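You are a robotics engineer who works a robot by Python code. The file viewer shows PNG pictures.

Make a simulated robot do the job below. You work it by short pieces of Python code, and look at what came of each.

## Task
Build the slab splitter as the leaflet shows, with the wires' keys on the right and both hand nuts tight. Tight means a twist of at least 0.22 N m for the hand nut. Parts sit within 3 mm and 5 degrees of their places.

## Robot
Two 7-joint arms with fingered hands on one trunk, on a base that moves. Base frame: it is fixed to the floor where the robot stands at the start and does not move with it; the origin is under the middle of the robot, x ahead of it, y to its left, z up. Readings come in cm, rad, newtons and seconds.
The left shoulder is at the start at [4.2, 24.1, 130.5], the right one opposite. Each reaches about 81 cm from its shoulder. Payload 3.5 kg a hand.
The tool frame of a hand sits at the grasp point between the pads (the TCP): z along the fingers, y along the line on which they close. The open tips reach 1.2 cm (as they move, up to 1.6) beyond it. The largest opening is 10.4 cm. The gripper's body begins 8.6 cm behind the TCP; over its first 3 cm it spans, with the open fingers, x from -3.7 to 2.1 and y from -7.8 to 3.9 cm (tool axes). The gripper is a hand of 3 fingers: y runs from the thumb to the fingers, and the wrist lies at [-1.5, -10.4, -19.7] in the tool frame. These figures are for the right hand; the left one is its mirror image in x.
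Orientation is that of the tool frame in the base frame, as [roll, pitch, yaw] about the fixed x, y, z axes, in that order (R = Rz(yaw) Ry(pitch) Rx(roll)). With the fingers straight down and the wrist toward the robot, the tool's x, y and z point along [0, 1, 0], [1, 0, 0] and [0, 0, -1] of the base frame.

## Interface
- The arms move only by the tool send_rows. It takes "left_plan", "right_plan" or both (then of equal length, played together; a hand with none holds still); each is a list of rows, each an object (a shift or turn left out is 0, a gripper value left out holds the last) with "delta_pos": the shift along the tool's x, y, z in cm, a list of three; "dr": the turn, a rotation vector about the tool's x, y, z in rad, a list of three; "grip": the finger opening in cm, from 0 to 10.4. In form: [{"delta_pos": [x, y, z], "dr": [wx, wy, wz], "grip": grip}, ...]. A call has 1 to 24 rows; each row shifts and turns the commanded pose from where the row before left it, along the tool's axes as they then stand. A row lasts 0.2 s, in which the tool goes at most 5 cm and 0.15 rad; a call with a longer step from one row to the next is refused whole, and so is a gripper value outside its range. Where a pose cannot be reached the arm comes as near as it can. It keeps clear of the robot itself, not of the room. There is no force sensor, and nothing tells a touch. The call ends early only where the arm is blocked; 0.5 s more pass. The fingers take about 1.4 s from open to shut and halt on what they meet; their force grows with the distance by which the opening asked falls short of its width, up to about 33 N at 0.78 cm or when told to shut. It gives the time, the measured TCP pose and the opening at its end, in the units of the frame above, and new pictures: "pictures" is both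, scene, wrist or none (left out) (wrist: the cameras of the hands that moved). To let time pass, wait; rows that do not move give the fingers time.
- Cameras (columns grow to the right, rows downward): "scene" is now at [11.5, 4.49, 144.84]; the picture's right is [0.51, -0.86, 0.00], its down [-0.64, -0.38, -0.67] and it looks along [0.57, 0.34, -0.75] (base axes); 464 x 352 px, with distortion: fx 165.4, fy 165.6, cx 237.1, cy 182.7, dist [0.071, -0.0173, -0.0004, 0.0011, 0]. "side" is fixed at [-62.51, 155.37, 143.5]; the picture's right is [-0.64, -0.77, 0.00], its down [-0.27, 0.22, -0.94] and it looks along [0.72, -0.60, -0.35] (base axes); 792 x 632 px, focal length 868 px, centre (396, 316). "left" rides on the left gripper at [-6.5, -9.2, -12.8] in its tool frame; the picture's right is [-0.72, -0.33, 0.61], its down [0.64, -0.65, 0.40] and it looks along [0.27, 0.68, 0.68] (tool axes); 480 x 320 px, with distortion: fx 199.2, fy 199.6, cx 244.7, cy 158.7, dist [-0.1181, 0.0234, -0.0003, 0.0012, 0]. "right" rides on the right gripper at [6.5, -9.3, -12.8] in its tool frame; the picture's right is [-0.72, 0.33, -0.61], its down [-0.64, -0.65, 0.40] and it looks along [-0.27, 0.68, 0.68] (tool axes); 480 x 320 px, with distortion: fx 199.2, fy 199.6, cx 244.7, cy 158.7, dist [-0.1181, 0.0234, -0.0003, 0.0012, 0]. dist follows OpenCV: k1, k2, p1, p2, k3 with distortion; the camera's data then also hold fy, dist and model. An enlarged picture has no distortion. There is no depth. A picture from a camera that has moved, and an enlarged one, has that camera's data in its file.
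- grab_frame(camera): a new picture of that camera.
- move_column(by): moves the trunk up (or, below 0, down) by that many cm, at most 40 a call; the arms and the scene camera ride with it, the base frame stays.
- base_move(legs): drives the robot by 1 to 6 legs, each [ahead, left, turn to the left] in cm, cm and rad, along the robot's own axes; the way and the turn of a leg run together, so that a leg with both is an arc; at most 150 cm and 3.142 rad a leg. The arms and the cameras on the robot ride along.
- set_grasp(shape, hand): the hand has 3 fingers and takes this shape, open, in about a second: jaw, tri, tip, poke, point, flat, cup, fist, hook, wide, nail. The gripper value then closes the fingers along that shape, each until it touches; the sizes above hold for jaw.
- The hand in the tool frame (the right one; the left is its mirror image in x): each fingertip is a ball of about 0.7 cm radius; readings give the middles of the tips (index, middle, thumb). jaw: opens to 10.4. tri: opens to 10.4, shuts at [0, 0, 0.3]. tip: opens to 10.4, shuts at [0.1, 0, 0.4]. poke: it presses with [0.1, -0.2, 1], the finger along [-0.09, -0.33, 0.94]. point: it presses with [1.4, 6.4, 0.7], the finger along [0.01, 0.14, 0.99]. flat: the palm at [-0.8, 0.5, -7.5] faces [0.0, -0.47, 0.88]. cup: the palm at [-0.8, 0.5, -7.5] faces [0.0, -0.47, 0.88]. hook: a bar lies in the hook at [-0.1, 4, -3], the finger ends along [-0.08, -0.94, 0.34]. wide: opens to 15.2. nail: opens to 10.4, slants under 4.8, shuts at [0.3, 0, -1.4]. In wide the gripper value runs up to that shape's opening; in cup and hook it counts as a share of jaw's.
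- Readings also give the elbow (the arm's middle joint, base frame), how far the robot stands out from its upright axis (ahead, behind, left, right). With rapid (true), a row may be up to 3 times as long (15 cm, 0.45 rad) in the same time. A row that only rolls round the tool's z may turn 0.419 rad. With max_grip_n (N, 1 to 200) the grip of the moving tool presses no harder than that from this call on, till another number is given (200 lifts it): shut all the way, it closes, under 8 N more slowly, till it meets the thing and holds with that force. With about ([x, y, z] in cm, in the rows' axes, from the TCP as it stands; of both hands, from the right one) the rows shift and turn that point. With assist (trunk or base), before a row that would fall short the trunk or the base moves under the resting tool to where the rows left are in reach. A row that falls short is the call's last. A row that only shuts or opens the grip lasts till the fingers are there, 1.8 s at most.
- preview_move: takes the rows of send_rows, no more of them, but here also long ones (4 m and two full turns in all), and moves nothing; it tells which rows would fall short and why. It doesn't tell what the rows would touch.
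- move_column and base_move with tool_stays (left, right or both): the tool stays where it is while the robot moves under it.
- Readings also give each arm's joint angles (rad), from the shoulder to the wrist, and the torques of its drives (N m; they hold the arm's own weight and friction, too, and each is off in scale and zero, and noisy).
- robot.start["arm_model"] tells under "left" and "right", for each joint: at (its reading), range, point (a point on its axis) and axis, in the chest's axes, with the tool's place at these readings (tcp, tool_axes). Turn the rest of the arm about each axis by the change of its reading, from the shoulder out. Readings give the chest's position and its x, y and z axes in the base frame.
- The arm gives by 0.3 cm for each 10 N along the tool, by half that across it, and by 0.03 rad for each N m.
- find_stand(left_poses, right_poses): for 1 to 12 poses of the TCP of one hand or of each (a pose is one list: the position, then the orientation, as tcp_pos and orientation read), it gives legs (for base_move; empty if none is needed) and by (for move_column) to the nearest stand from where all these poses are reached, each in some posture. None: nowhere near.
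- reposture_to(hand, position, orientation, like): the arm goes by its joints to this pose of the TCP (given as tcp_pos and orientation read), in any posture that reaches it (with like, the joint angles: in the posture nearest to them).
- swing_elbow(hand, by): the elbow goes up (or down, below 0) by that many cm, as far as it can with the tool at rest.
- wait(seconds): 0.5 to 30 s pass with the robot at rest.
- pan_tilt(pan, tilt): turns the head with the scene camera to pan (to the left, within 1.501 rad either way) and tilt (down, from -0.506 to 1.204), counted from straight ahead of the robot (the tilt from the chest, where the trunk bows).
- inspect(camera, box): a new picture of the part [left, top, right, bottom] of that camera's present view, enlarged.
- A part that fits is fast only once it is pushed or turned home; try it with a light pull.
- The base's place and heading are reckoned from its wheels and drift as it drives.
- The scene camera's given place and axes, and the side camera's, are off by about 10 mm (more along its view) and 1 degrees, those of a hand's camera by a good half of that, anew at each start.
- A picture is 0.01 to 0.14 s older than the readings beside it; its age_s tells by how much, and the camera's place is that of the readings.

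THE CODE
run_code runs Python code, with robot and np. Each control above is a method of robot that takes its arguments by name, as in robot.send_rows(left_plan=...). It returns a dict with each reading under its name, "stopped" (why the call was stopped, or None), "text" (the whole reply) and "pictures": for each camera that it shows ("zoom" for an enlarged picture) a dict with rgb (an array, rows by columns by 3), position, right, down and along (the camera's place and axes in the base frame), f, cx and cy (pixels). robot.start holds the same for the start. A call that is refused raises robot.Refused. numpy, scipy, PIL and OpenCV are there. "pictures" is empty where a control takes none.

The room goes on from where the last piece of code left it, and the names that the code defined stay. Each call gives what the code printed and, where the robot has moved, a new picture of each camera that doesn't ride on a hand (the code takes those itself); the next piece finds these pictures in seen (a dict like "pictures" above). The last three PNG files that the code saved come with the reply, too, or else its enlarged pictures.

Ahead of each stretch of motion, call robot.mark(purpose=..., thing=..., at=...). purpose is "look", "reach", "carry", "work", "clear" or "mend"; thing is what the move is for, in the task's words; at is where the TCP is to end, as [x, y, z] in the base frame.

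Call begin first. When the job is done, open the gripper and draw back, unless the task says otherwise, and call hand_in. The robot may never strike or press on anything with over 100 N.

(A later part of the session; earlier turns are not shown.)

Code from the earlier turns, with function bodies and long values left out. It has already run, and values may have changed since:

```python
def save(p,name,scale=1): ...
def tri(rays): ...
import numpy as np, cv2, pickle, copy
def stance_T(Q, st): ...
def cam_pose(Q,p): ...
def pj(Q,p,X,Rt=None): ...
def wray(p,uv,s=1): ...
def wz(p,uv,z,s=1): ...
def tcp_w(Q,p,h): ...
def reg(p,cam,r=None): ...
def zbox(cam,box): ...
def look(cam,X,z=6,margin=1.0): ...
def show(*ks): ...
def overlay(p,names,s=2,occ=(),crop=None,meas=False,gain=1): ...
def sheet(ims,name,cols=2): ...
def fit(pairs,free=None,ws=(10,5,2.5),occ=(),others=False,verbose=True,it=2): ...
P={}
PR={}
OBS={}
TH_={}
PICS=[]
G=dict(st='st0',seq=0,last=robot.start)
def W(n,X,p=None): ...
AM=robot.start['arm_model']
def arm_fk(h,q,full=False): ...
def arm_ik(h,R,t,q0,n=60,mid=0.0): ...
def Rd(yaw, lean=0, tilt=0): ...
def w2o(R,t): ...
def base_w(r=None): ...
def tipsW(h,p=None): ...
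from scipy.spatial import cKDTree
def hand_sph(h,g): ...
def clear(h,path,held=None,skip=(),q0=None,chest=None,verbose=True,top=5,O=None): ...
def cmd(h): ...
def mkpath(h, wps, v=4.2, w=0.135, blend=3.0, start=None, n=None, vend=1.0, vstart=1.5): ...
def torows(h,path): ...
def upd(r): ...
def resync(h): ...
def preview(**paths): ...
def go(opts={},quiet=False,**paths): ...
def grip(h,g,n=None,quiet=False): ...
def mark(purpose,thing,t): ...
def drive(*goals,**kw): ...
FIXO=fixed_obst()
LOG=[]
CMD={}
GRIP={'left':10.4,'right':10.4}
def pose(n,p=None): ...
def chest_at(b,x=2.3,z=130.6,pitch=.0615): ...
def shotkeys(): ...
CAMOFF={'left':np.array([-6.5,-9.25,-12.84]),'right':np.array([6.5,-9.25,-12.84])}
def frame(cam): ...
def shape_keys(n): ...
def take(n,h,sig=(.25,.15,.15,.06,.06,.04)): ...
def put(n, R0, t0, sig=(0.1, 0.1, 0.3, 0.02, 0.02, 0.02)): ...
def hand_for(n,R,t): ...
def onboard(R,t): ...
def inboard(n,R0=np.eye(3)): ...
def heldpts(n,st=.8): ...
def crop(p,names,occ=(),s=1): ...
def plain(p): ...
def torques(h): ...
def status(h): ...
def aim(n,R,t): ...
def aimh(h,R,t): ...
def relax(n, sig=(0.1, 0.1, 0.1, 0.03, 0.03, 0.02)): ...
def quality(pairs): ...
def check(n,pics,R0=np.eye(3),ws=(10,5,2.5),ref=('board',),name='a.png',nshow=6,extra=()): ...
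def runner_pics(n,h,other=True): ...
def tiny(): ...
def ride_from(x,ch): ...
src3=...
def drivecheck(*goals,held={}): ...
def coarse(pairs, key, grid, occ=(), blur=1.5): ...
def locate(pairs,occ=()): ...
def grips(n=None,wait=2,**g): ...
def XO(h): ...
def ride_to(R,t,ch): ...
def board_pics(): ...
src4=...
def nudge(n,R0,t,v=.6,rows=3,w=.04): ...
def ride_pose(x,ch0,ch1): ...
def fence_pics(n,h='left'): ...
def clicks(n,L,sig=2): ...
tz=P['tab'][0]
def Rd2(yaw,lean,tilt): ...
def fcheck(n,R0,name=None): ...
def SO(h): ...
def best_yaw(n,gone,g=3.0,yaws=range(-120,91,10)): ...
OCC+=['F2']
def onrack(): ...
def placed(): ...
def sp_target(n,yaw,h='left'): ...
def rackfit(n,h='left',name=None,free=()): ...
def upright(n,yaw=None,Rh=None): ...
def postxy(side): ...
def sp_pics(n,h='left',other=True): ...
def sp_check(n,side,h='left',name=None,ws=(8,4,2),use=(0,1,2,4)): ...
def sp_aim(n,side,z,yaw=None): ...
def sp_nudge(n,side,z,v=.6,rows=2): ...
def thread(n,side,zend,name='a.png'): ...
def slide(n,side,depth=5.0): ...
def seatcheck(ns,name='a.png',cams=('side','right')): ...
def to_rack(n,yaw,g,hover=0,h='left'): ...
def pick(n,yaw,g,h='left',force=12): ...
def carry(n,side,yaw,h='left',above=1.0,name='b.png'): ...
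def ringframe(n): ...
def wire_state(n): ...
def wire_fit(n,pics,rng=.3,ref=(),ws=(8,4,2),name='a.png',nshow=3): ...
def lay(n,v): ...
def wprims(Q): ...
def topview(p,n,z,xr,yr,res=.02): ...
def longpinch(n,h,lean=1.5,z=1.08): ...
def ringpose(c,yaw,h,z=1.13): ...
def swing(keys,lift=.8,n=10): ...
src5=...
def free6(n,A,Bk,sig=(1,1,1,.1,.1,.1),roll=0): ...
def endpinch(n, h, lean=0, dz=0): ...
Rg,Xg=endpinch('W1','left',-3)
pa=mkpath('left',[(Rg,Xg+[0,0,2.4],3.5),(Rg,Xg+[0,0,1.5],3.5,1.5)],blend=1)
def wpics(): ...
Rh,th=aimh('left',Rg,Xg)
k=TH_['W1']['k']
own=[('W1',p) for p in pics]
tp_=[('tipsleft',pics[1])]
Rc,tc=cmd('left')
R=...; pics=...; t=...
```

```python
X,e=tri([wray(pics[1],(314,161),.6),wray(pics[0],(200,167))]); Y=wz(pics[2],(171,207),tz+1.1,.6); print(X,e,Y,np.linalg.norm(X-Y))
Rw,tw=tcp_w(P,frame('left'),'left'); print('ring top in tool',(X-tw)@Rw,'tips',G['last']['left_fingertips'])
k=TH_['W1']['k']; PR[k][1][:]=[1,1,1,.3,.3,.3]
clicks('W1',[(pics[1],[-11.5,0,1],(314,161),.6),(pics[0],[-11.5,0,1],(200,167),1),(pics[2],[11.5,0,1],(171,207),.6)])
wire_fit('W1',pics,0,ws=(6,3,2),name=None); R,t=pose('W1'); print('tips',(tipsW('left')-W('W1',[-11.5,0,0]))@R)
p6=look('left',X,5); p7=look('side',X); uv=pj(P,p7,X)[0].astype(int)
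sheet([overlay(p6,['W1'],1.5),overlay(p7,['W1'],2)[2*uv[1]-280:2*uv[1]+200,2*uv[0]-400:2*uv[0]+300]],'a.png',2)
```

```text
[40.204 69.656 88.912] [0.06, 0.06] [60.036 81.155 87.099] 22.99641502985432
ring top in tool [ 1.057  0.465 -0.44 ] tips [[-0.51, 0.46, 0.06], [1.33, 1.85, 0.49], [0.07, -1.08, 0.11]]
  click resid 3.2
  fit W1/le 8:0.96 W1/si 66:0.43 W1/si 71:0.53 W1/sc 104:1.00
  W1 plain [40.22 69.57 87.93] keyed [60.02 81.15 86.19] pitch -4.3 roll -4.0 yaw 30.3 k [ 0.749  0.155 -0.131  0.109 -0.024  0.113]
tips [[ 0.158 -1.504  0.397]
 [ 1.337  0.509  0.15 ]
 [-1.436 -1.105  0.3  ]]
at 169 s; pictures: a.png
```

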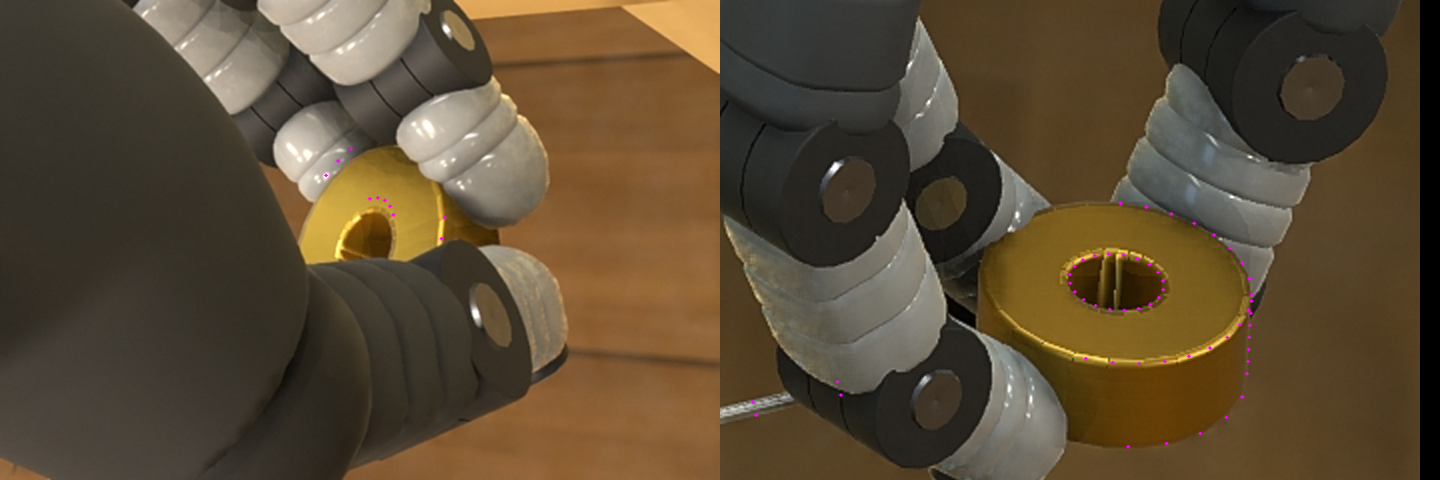

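```python
t0=cmd('left')[1]; mark('mend','first wire',t0-[0,0,2.5])
go(left=mkpath('left',[(None,t0+[-.5,-.3,-2.4])],v=1,n=3),quiet=True); grip('left',4.2)
Rc,tc=cmd('left'); go(left=mkpath('left',[(None,tc+[0,0,3]),(Rd(5),tc+[7,2,9])],blend=1.5))
f=frame('side'); save(overlay(zbox('side',[250,400,650,632]),[],1),'a.png')
```

```text
grip left 4.08 [[-0.63, 2.73, 0.43], [1.07, 2.77, 0.36], [0.01, -2.95, 0.3]] None
  left t=172.3 at [40.43 68.46 88.73] off [-6.52 -1.89 -6.45] [-0.014  0.029  0.534] open 4.08 q [ 0.74  1.27 -1.94  2.51 -0.15 -1.58  2.26]
at 172 s; pictures: scene, side, a.png
```

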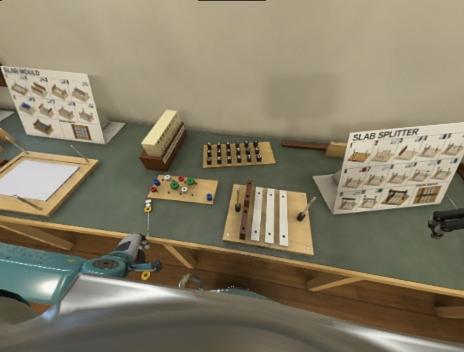

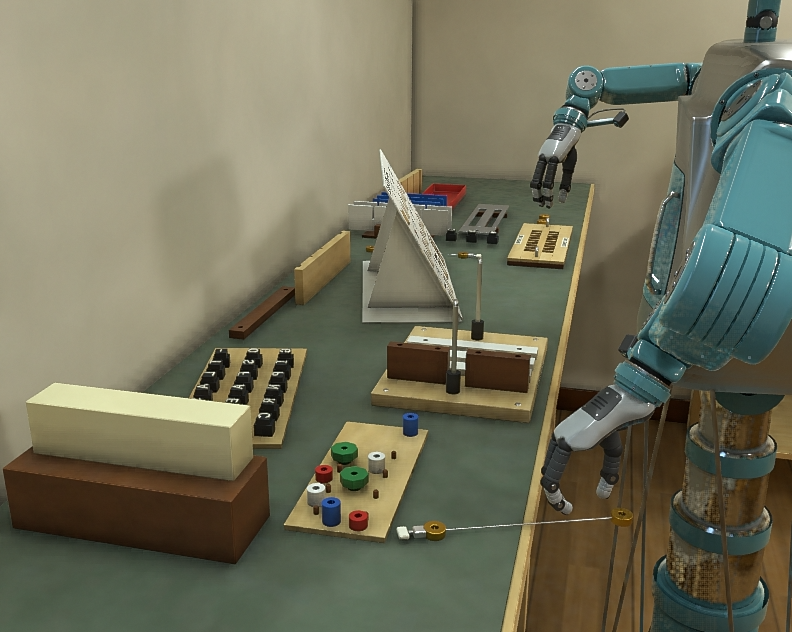

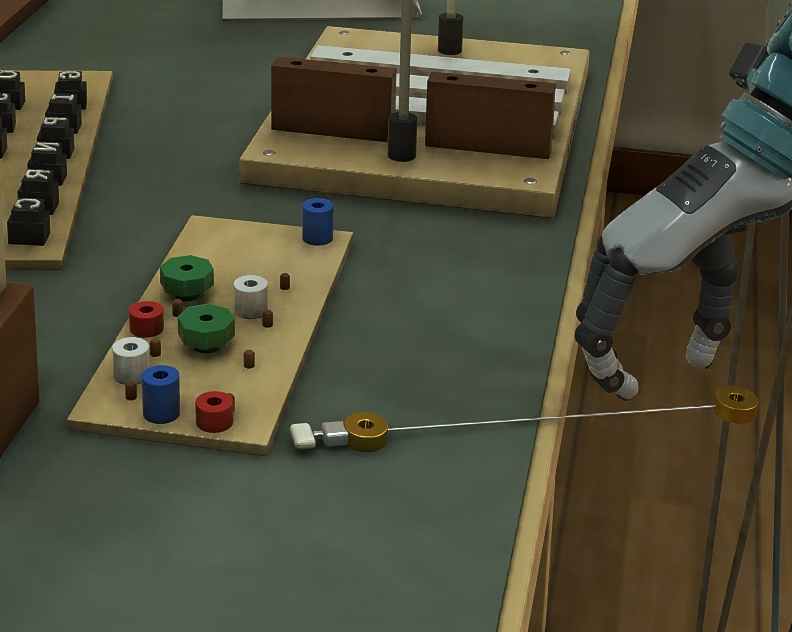

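```python
print(repr(LOG[-1]['text'][:260]),[k for k in LOG[-1] if k not in robot.start])
resync('left'); pz=PICS[-1]; Y=wz(pz,(366,424),tz+1); o,d=wray(pz,(736,398)); ts_=np.linspace(50,200,3001); Xs=o+ts_[:,None]*d; X=Xs[np.argmin(np.abs(np.linalg.norm(Xs-Y,axis=1)-23)+100*(np.abs(Xs[:,2]-86)>2))]; print(X,Y)
free6('W1',X-[0,0,1],Y-[0,0,1]); k=TH_['W1']['k']
pics=[look('side',W('W1',[-9,0,0])),look('side',W('W1',[10,0,0])),look('scene',W('W1',[8,0,0]),5),look('scene',W('W1',[-11,0,0]),5)]
own=[('W1',p) for p in pics]; fit(own,[k]+shotkeys()[1:],ws=(12,6,2.5),verbose=False); quality(own); A,Kp=wire_state('W1')
def remap_rack(clk,p):
    for n,uv in clk.items():
        hgt=P['ns'][1] if n[0]=='N' else P['ss'][{'K':2,'B':3,'W':4,'R':5}[n[0]]]; X=wz(p,uv,P['tab'][0]+P['rack'][0]+hgt); old=P[n].copy()
        for key in [x for x in OBS if x[0]==n]: del OBS[key]
        P[n][:2]=X[:2]; PR[n][0][:2]=X[:2]; print(n,(X[:2]-old[:2]).round(2),end=' ')
OLD={n:P[n].copy() for n in onrack()}
remap_rack({'B1':(318,205),'N1':(186,268),'Wh1':(251,283),'Rd1':(146,309),'N2':(206,318),'Wh2':(131,346),'B2':(160,375),'Rd2':(214,401)},pz)
pr2=[look('side',[68,61,87]),look('side',[68,75,87]),look('scene',[68,68,87],5.5)]; rk=onrack()
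fit([(n,p) for n in rk for p in pr2],rk,ws=(8,4,2),occ=rk,verbose=False)
a=np.array([OLD[n][:2] for n in rk]); b=np.array([P[n][:2] for n in rk]); U,_,V=np.linalg.svd((b-b.mean(0)).T@(a-a.mean(0))); Rr=U@V; tr_=b.mean(0)-Rr@a.mean(0)
print('\nrack moved',b.mean(0)-a.mean(0),np.degrees(np.arctan2(Rr[1,0],Rr[0,0])),np.abs(a@Rr.T+tr_-b).max())
for kk in('rack','rackpegs'): D=FIXO[kk].data.copy(); D[:,:2]=D[:,:2]@Rr.T+tr_; FIXO[kk]=cKDTree(D)
print('tips',tipsW('left'))
sheet([crop(p,['W1']) for p in pics[:3]]+[crop(pr2[2],rk,rk)],'a.png',2)
```

```text
'time_s: 172.3\nleft_tcp_pos: [-8.6, 78.75, 88.62]\nleft_orientation: [-3.112, 0.003, 2.831]\nleft_opening: 4.08\nleft_shape: jaw\nleft_fingertips: [[-0.63, 2.73, 0.43], [1.07, 2.77, 0.36], [0.01, -2.95, 0.3]]\nleft_joint angles: [0.735, 1.272, -1.936, 2.51, -0.152, ' ['left hand out of reach, approached as far as the arm can', "left joints allow a turn about the tool's z of"]
[35.754 67.178 86.024] [56.583 76.893 86.999]
  fit W1/si 94:0.35 W1/si 84:0.38 W1/sc 98:0.23 W1/sc 80:0.40
  W1 plain [35.79 67.34 85.21] keyed [56.63 77.04 86.11] pitch 2.2 roll -0.5 yaw 25.0 k [ 0.043  0.154  0.146 -0.01   0.003 -0.001]
B1 [ 0.56 -1.64] N1 [ 0.31 -1.37] Wh1 [ 0.28 -1.64] Rd1 [ 0.17 -1.46] N2 [ 0.13 -1.51] Wh2 [-0.02 -1.49] B2 [-0.08 -1.49] Rd2 [-0.08 -1.64] 
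rack moved [ 0.183 -1.543] 1.6225778940055025 0.025373076141207207
tips [[43.007 69.53  88.213]
 [42.051 70.937 88.276]
 [38.023 66.746 88.518]]
at 172 s; pictures: a.png
```

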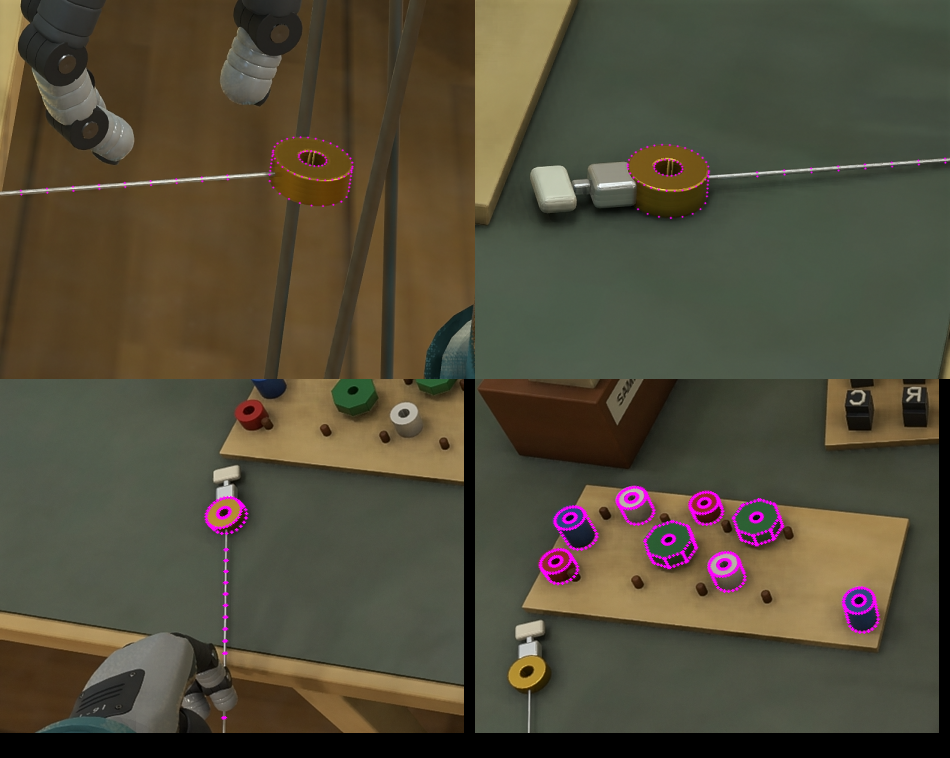

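```python
src3=src3.replace("        ex=[l for l in r['text'].split('\\n') if l.split(':')[0] not in r]\n        if ex: print('  said:',ex)","        ex=[(k,r[k]) for k in r if k not in robot.start]\n        if ex:\n            print('  SAID:',ex); [status(h) for h in paths]; [resync(h) for h in paths]; return False")
exec(src3); exec(src4); exec(src5); open('mot.py','w').write(src3); print('SAID' in src3)
src5+=r'''
def shape(h,s):
    r=robot.set_grasp(shape=s,hand=h); upd(r); GRIP[h]=r[h+'_opening']; print('  shape',h,s,r[h+'_opening'],r[h+'_fingertips'],r['stopped'])
def safe(**paths):
    r=preview(**paths); return 'every row is in reach' in r['text']
def preview(**paths):
    n=max(map(len,paths.values())); paths={h:p+[p[-1]]*(n-len(p)) for h,p in paths.items()}
    if n>24: paths={h:[p[i] for i in np.unique(np.linspace(0,len(p)-1,24).round().astype(int))] for h,p in paths.items()}
    r=robot.preview_move(**{h+'_plan':torows(h,p) for h,p in paths.items()})
    if 'every row is in reach' not in r['text']: print('preview:',r['text'][:700].replace('\n',' ; '))
    return r
'''
exec(src5); open('sp.py','w').write(src5)
Kt=W('W1',[11.5,0,1]); t0=cmd('left')[1]
pa=mkpath('left',[(None,t0+[3,1,1.2],None,2),(Rd(0),t0+[10,5,5]),(Rd(-25),Kt+[0,0,6])],blend=1.5); clear('left',pa)
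if safe(left=pa):
    mark('mend','first wire',Kt); go(left=pa); shape('left','poke')
    pics=[look('left',W('W1',[11.5,0,.5]),3),look('side',W('W1',[11.5,0,3])),look('side',W('W1',[-9,0,0]))]
    own=[('W1',p) for p in pics]+[(m,pics[0]) for m in('Rd2','B2')]; fit(own,shotkeys()[1:],ws=(10,5,2.5),verbose=False); quality(own)
    sheet([crop(p,['W1','tipsleft']) for p in pics],'a.png',3)
```

```text
True
left rows 11 ik err 1.22 limit (0.02, 4) q [ 0.56  1.56 -1.14  1.96  1.2  -0.35  0.12] elbow [ 26.  91. 129.] | [('W1', 2.0, 'middle', 0), ('table', 2.1, 'index', 0), ('rack', 5.5, 'middle', 10), ('Rd2', 5.9, 'middle', 10), ('rackpegs', 6.1, 'middle', 10)]
  SAID: [("left joints allow a turn about the tool's z of", [0.0, 0.0])]
  left t=175.1 at [56.72 77.01 93.23] off [ 0.14 -0.02  0.12] [ 0.    -0.007  0.001] open 4.08 q [ 0.99  1.56 -1.57  1.96  1.19 -0.34  0.13]
  shape left poke 0.0 [[-0.13, 0.53, 0.49], [0.88, -0.34, -4.11], [-1.08, 0.09, -3.9]] None
  fit W1/le 87:0.36 W1/si 80:0.48 W1/si 94:0.36 Rd2/le 20:0.71 B2/le 1:1.76
at 177 s; pictures: scene, side, a.png
```

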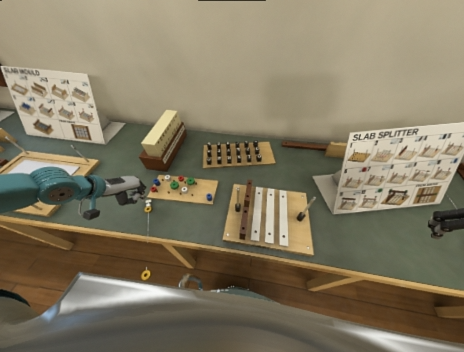

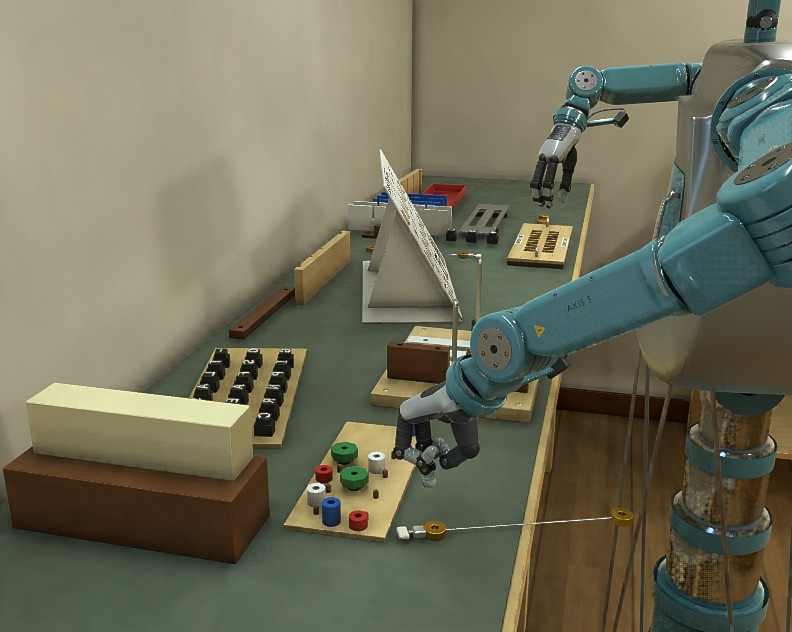

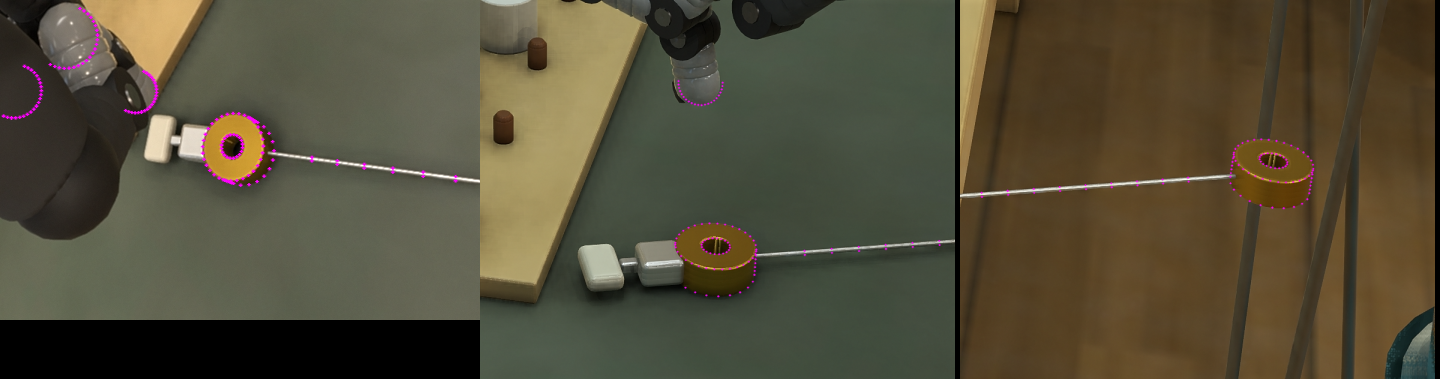

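```python
import inspect as _i
src6='''
def go(opts={},quiet=False,**paths):
    n=max(map(len,paths.values())); paths={h:p+[p[-1]]*(n-len(p)) for h,p in paths.items()}; k=int(np.ceil(n/24)); cuts=np.linspace(0,n,k+1).round().astype(int)
    for a,b in zip(cuts[:-1],cuts[1:]):
        r=robot.send_rows(**{h+'_plan':torows(h,p[a:b]) for h,p in paths.items()},**opts); upd(r)
        for h,p in paths.items(): CMD[h]=w2o(*p[b-1][:2]); GRIP[h]=p[b-1][2]
        if r['stopped']:
            print('STOPPED',r['stopped']); [status(h) for h in paths]; [resync(h) for h in paths]; return False
        ex=[(k,r[k]) for k in r if k not in robot.start and 'joints allow a turn' not in k]
        if ex: print('  SAID:',ex)
        if any('out of reach' in str(e) or 'short' in str(e) for e in ex):
            [status(h) for h in paths]; [resync(h) for h in paths]; return False
    if not quiet: [status(h) for h in paths]
    return True
'''
exec(src6); open('sp.py','a').write(src6)
print(set(k for l in LOG for k in l)-set(robot.start))
pl=frame('left'); ps=frame('side'); pc=frame('scene'); pr_=frame('right')
sheet([plain(pl),plain(pr_),plain(pc),plain(ps)],'a.png',2)
save(ps['rgb'],'b.png')
A,K=wire_state('W1')
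print(TH_['W1']['prims'](P)); print(P['ws'])
```

```text
{"right joints allow a turn about the tool's z of", "left joints allow a turn about the tool's z of", 'left hand out of reach, approached as far as the arm can'}
  W1 plain [35.79 67.34 85.21] keyed [56.63 77.04 86.11] pitch 2.2 roll -0.5 yaw 25.0 k [ 0.043  0.154  0.146 -0.01   0.003 -0.001]
[('cyl', np.float64(-11.5), 0, 0, np.float64(0.9869255109365441), np.float64(1.2876880925654905), 'tbs'), ('cir', np.float64(-11.5), 0, np.float64(0.9869255109365441), np.float64(0.45011583573355773)), ('cyl', np.float64(11.5), 0, 0, np.float64(0.9869255109365441), np.float64(1.2876880925654905), 'tbs'), ('cir', np.float64(11.5), 0, np.float64(0.9869255109365441), np.float64(0.45011583573355773)), ('rod', (np.float64(-9.71231190743451), 0, np.float64(0.49346275546827206)), (np.float64(9.71231190743451), 0, np.float64(0.49346275546827206)), np.float64(0.06414274792046298)), ('box', np.float64(12.75), np.float64(14.1), np.float64(-0.65), np.float64(0.65), 0, np.float64(0.9869255109365441), ''), ('box', np.float64(14.7), np.float64(15.7), np.float64(-1.0), np.float64(1.0), np.float64(0.19346275546827207), np.float64(0.793462755468272), '')]
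[1.288 0.987 0.45  0.064]
at 177 s; pictures: a.png, b.png
```

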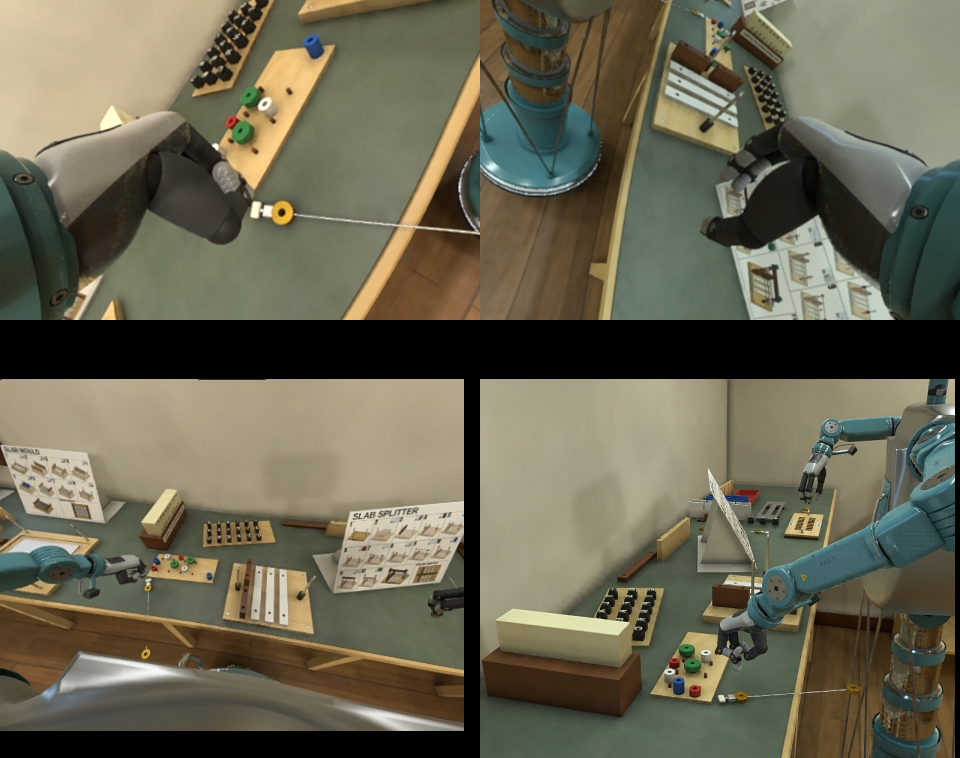

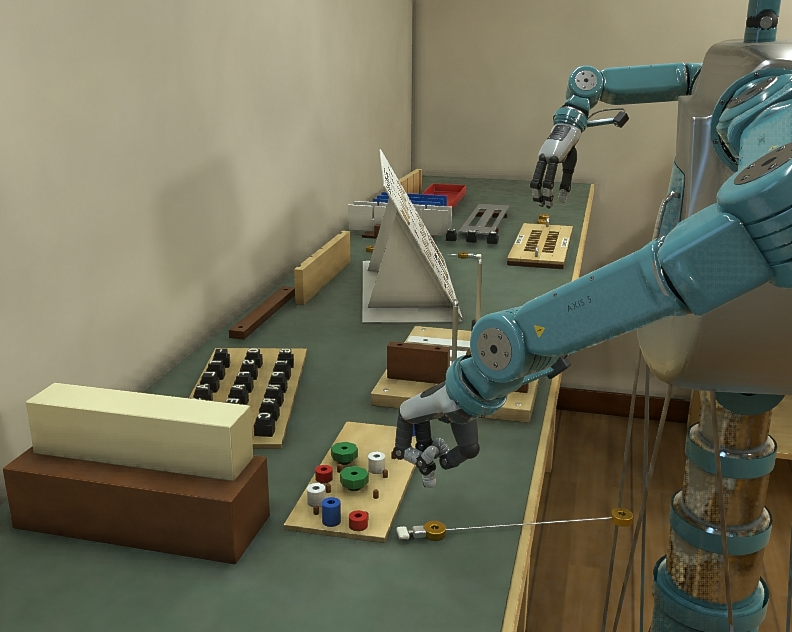

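```python
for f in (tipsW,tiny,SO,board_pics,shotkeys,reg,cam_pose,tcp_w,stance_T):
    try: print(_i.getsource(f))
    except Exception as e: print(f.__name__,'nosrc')
QN={'left':np.array(G['last']['left_joint angles']),'right':np.array(G['last']['right_joint angles'])}
def torso_gap(h,q,R,t):
    # in chest frame
    p=arm_fk(h,q,True)[2]; S,N=hand_sph(h,3); X=np.vstack([S[:,:3]@R.T+t,np.linspace(p[5],p[3],6)]); r=np.r_[S[:,3],[4.6]*4,5.5,6]
    c=np.clip(X,[-10,-9,-42],[3,9,0]); return (np.linalg.norm(X-c,axis=1)-8-r).min()
def rate(h,R,t,b,q0=None):
    Rc,tc=chest_at(b); Rl,tl=Rc.T@R,Rc.T@(t-tc); q,e=arm_ik(h,Rl,tl,QN[h] if q0 is None else q0,60,.05); q,e=arm_ik(h,Rl,tl,q); lo,hi=np.array(AM[h]['range']).T; m=np.minimum(q-lo,hi-q)
    return q,e,m.min(),m.argmin()+1,torso_gap(h,q,Rl,tl),arm_fk(h,q,True)[2][3]@Rc.T+tc
Pc,Kc=W('W1',[-11.5,0,.6]),W('W1',[11.5,0,.6])
for b in [(19.8,36.85,60),(19.8,36.85,75),(19.8,36.85,90),(19.8,36.85,105)]:
    for h,c,ys in(('left',Pc,(-20,70,85,100,115)),('right',Kc,(95,115,135))):
        print(b[2],h,' | '.join('%d: e%.1f m%.2f(j%d) g%.0f el%s'%((y,)+tuple(rate(h,Rd(y),c,b)[1:5])+(rate(h,Rd(y),c,b)[5].round(0),)) for y in ys))
PH=P['bs'][6]
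for b in [(19.8,36.85,0),(16,33,0),(12,31,0)]:
  for z in(PH+2,PH-5):
    for h,sd,ys in(('left',1,(-135,-45,-30,-15,0)),('right',-1,(-20,0,20))):
        c=W('board',[0,11.5*sd,z]); print(b,round(z),h,' | '.join('%d: e%.1f m%.2f(j%d) g%.0f'%((y,)+tuple(rate(h,Rd(y),c,b)[1:5])) for y in ys))
```

```text
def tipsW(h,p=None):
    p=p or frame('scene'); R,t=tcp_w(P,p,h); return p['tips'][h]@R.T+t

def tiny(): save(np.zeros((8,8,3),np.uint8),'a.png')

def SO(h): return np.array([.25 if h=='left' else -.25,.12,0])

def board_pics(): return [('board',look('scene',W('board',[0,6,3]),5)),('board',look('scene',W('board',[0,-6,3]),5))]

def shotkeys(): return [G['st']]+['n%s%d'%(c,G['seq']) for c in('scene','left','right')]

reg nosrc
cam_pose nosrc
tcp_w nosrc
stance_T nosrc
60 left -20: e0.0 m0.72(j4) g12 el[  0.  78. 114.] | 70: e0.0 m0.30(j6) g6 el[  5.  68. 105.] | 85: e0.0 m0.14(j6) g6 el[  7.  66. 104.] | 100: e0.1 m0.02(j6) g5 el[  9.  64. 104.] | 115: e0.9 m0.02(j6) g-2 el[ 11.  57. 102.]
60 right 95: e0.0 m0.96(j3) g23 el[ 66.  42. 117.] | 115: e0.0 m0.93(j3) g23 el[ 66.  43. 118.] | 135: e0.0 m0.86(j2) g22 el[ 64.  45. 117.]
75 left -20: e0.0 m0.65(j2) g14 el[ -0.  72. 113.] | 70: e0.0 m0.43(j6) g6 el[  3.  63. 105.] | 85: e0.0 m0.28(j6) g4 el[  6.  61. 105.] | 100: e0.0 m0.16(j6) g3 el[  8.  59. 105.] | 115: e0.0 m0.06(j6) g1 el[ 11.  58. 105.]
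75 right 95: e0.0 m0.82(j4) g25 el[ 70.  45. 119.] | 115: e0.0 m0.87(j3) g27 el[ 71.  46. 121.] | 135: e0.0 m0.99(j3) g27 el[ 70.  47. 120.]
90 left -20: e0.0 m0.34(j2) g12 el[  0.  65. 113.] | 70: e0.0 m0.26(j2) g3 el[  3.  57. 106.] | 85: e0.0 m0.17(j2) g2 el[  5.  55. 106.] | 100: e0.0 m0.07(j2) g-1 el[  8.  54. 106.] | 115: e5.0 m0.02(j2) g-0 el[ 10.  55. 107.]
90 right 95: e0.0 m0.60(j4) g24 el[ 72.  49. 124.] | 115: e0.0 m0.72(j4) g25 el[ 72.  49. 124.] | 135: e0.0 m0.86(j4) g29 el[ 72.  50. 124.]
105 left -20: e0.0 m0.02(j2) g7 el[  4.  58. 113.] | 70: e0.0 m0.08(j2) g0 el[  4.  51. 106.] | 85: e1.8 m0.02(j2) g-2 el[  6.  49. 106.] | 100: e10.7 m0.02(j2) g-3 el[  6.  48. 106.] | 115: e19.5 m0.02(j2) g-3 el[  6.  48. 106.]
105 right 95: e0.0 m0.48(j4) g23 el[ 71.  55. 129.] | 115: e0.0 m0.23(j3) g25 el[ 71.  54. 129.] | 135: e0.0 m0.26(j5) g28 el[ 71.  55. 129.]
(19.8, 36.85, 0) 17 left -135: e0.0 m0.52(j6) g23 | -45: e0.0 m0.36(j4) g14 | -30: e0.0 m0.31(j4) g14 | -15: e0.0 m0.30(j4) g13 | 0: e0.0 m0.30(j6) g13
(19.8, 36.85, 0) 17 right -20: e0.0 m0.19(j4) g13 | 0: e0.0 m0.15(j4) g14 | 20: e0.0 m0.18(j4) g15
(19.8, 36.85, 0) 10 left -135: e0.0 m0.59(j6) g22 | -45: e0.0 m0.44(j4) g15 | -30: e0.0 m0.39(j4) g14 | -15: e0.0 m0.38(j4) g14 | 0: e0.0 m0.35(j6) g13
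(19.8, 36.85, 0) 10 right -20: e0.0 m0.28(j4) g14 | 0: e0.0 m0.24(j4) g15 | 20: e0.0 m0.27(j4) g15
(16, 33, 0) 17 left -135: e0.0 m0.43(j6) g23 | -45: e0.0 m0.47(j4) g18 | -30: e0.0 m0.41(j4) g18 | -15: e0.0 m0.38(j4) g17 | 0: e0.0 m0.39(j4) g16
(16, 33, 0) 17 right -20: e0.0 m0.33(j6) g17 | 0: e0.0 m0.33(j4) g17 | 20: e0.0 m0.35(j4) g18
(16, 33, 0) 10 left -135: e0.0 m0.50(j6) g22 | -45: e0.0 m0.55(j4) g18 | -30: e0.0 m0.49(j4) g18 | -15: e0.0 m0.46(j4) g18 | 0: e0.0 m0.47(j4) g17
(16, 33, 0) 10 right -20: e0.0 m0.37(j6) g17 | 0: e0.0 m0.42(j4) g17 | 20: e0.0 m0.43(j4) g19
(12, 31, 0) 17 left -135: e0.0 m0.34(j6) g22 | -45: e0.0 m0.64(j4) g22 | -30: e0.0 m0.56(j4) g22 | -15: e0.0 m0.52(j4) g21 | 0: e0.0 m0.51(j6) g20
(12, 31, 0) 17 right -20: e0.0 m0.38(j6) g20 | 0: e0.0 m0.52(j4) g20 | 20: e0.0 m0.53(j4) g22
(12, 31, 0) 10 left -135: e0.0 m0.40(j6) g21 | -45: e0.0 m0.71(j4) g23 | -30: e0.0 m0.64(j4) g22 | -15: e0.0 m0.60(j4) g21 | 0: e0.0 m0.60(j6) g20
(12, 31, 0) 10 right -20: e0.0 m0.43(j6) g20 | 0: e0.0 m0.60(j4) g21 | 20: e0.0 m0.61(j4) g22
at 177 s; pictures: none, as the robot has not moved
```

```python
b=base_w(); print(b)
drivecheck((b[0],b[1],60))
mark('reach','wire',W('W1',[11.5,0,.5]))
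shape('left','nail'); shape('right','nail')
r=drive((b[0],b[1],60),tool_stays='left')
status('left'); status('right')
sheet([plain(frame('left')),plain(frame('right')),overlay(frame('scene'),['W1','board']+onrack(),1),plain(frame('side'))],'a.png',2)
```

```text
[19.81  36.848  0.01 ]
max a 19.8 [(('left', 'W1'), 5.0), (('right', 'board'), 6.9), (('left', 'rack'), 7.3), (('left', 'Rd2'), 8.0), (('left', 'rackpegs'), 8.5)]
  shape left nail 9.47 [[-0.13, 5.47, 0.38], [0.86, -0.35, -4.69], [0.02, -5.69, 0.25]] None
  shape right nail 9.81 [[0.12, 5.9, 0.18], [-0.9, -0.47, -4.39], [0.04, -5.93, 0.2]] None
base [19.508 36.574  1.041] None []
  left t=187.8 at [56.52 76.97 93.21] off [0. 0. 0.] [0. 0. 0.] open 9.71 q [ 1.26 -0.33 -1.36  0.24  1.78 -0.96 -1.17]
  right t=187.8 at [ 71.46  42.17 108.34] off [0. 0. 0.] [0. 0. 0.] open 9.42 q [ 1.64  1.83 -1.67  2.    2.08 -1.12 -1.06]
at 190 s; pictures: scene, side, a.png
```

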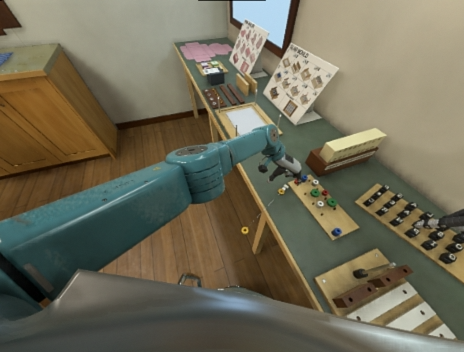

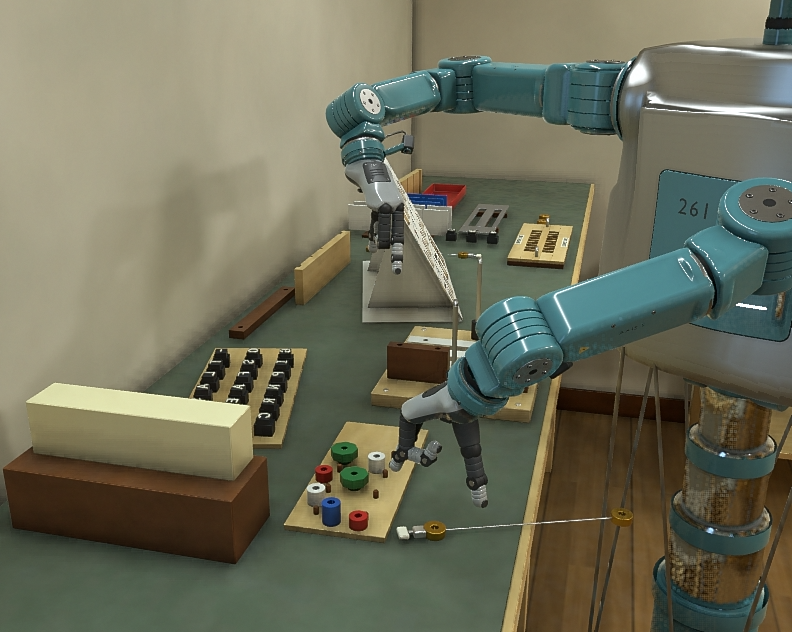

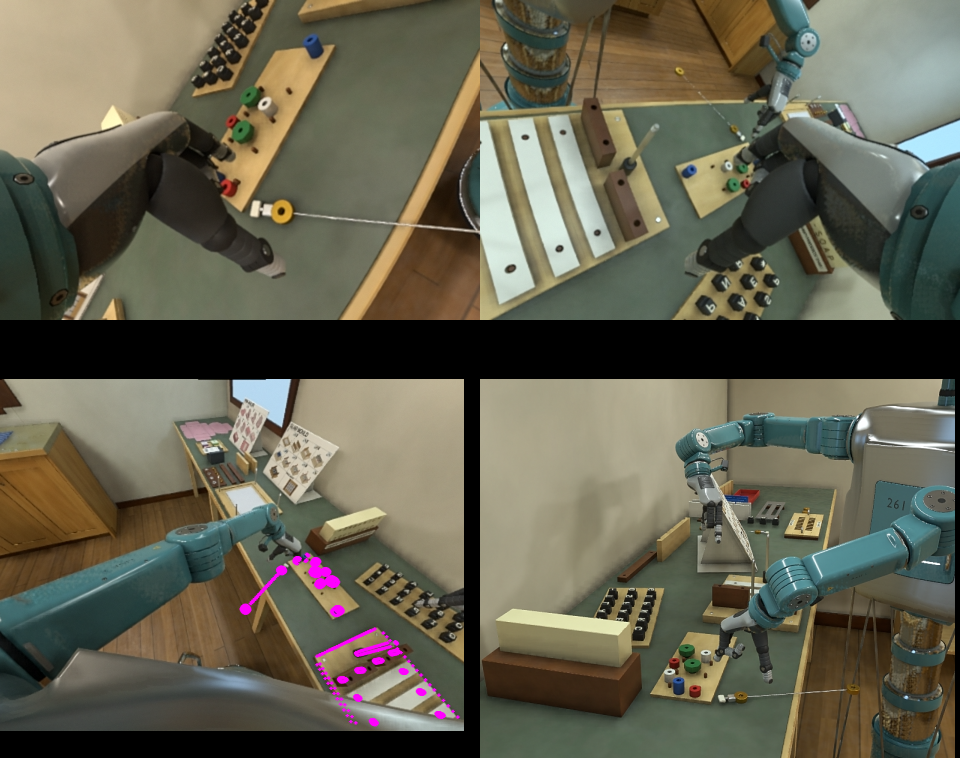

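```python
pics=[look('right',W('board',[0,6,2]),1.8),look('scene',W('board',[0,8,3]),5),look('scene',W('W1',[5,-5,0]),4),look('left',W('W1',[11.5,-3,0]),1.8)]
prs=[(m,p) for m in('board','R1','R3','R2','F1','F2') for p in pics[:2]]+[(m,p) for m in ['W1']+onrack() for p in pics[2:]]
locate(prs,OCC+onrack()+['W1'])
sheet([crop(p,['board','W1','F1','F2']+onrack(),OCC) for p in pics],'a.png',2)
YL,YR=-32,100
def ringt(n,sx,h,yaw,z): return Rd(yaw),W(n,[11.5*sx,0,0])+[0,0,z]
RL,tL=ringt('W1',-1,'left',YL,0); RR,tR=ringt('W1',1,'right',YR,0)
pl=mkpath('left',[(RL,tL+[1,1,7],3.6),(RL,tL+[0,0,3],3.6,2)],blend=3)
pr=mkpath('right',[(RR,tR+[2,-6,14],3.6),(RR,tR+[0,0,3.2],3.6,2)],blend=4)
n=max(len(pl),len(pr)); print(len(pl),len(pr))
clear('left',pl); clear('right',pr); print(safe(left=pl,right=pr))
```

```text
fit board/ri 116:0.20 board/sc 51:1.14 R1/ri 57:0.16 R3/ri 97:0.18 R3/sc 18:2.32 R2/ri 138:0.23 R2/sc 83:0.81 F1/ri 138:0.30 F1/sc 59:0.94 F2/ri 148:0.32 F2/sc 69:0.54 W1/sc 187:0.51 W1/le 94:0.84 B1/sc 52:1.00 B2/sc 4:1.00 B2/le 49:0.79 Wh1/sc 76:1.04 Wh1/le 76:0.25 Wh2/sc 75:0.60 Wh2/le 18:1.23 Rd1/sc 76:0.79 Rd1/le 65:0.30 Rd2/sc 53:0.49 Rd2/le 75:0.65 N1/sc 100:0.86 N1/le 67:0.51 N2/sc 104:0.78 N2/le 98:0.44
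  moved by [ 0.     0.4   -0.006] base [19.701 36.832  1.039]
9 16
left rows 9 ik err 0.00 limit (0.27, 2) q [ 0.89  0.54 -1.42  1.79  1.19 -0.88 -0.49] elbow [  0.  77. 113.] | [('W1', 1.3, 'index', 8), ('rack', 5.3, 'middle', 0), ('table', 5.3, 'middle', 4), ('rackpegs', 5.8, 'middle', 0), ('Rd2', 5.8, 'middle', 0)]
right rows 16 ik err 0.00 limit (0.41, 4) q [ 1.01  0.58 -1.35  1.44  0.94 -0.75  0.22] elbow [ 66.  41. 116.] | [('W1', 1.5, 'index', 15), ('table', 2.2, 'index', 15), ('rack', 4.1, 'middle', 15), ('Rd2', 6.2, 'middle', 14), ('rackpegs', 6.8, 'middle', 14)]
True
at 196 s; pictures: scene, side, a.png
```

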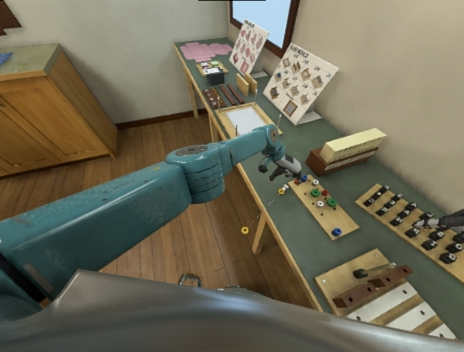

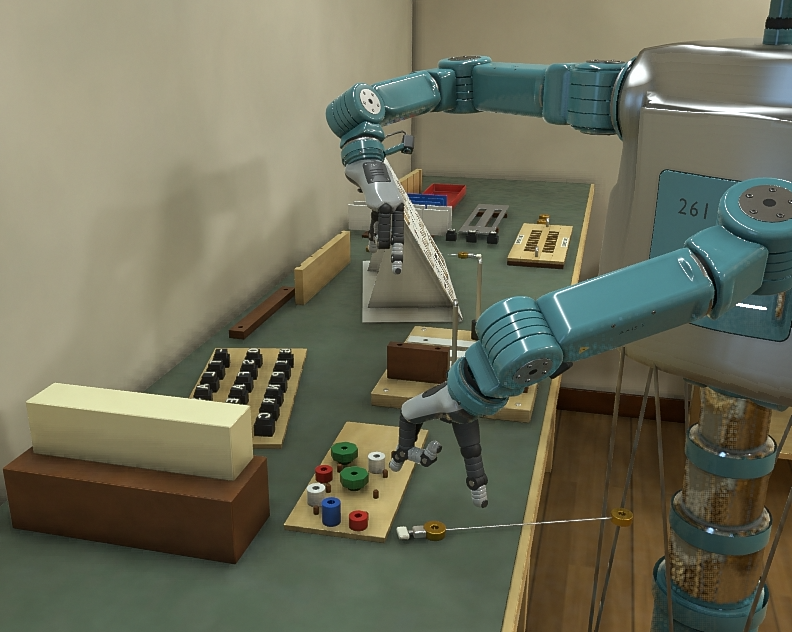

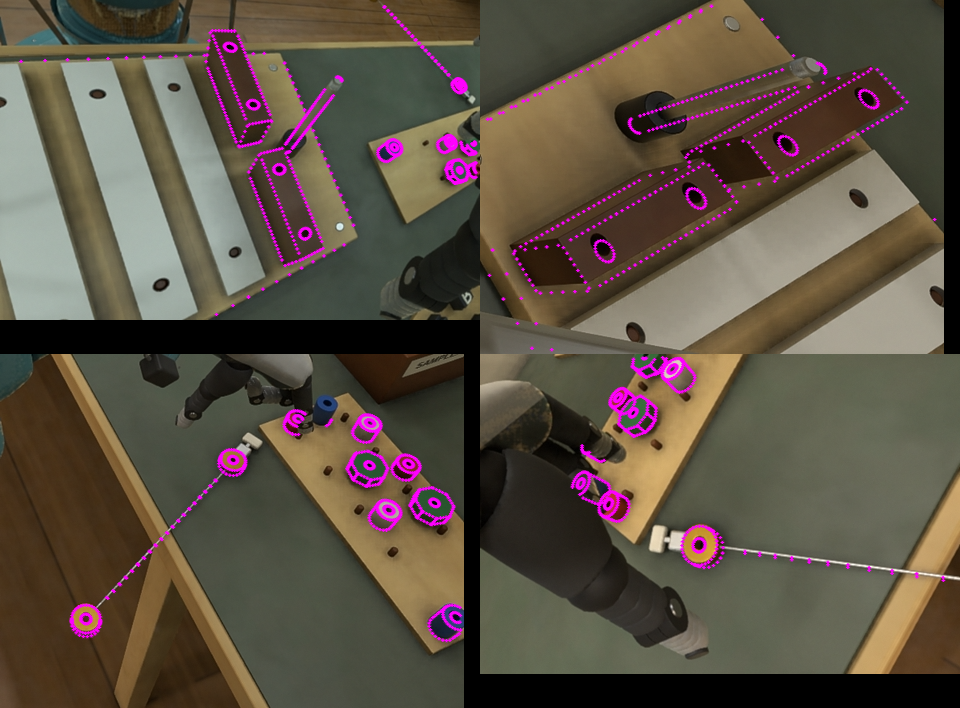

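```python
pl=mkpath('left',[(RL,tL+[1,1,7],3.6),(RL,tL+[0,0,3],3.6,2)],blend=3,n=14)
mark('reach','wire',tR+[0,0,1]); go(left=pl,right=pr)
for h in('left','right'): print(G['last'][h+'_fingertips'])
pics=[look('left',tL+[0,0,1.5],3),look('right',tR+[0,0,1.5],3),look('side',tL+[0,0,2]),look('side',tR+[0,0,2]),look('scene',tL+[0,0,2],6),look('scene',tR+[0,0,2],6)]
sheet([plain(p) for p in pics],'a.png',3)
sheet([pics[2]['rgb'],pics[3]['rgb']],'b.png',2)
```

```text
left t=200.4 at [35.77 67.4  88.24] off [-0.02  0.06  0.03] [-0.004 -0.003  0.001] open 3.61 q [ 1.09  0.55 -1.68  1.78  1.28 -0.69 -0.41]
  right t=200.4 at [56.68 77.23 89.33] off [0.05 0.19 0.02] [-0.002 -0.001  0.001] open 3.63 q [ 1.27  0.58 -1.75  1.43  1.04 -0.55  0.41]
[[-0.21, 2.47, -1.37], [0.86, -0.35, -4.69], [-0.18, -2.47, -1.49]]
[[0.27, 2.52, -1.41], [-0.85, -0.43, -4.67], [0.14, -2.6, -1.48]]
at 200 s; pictures: scene, side, a.png, b.png
```

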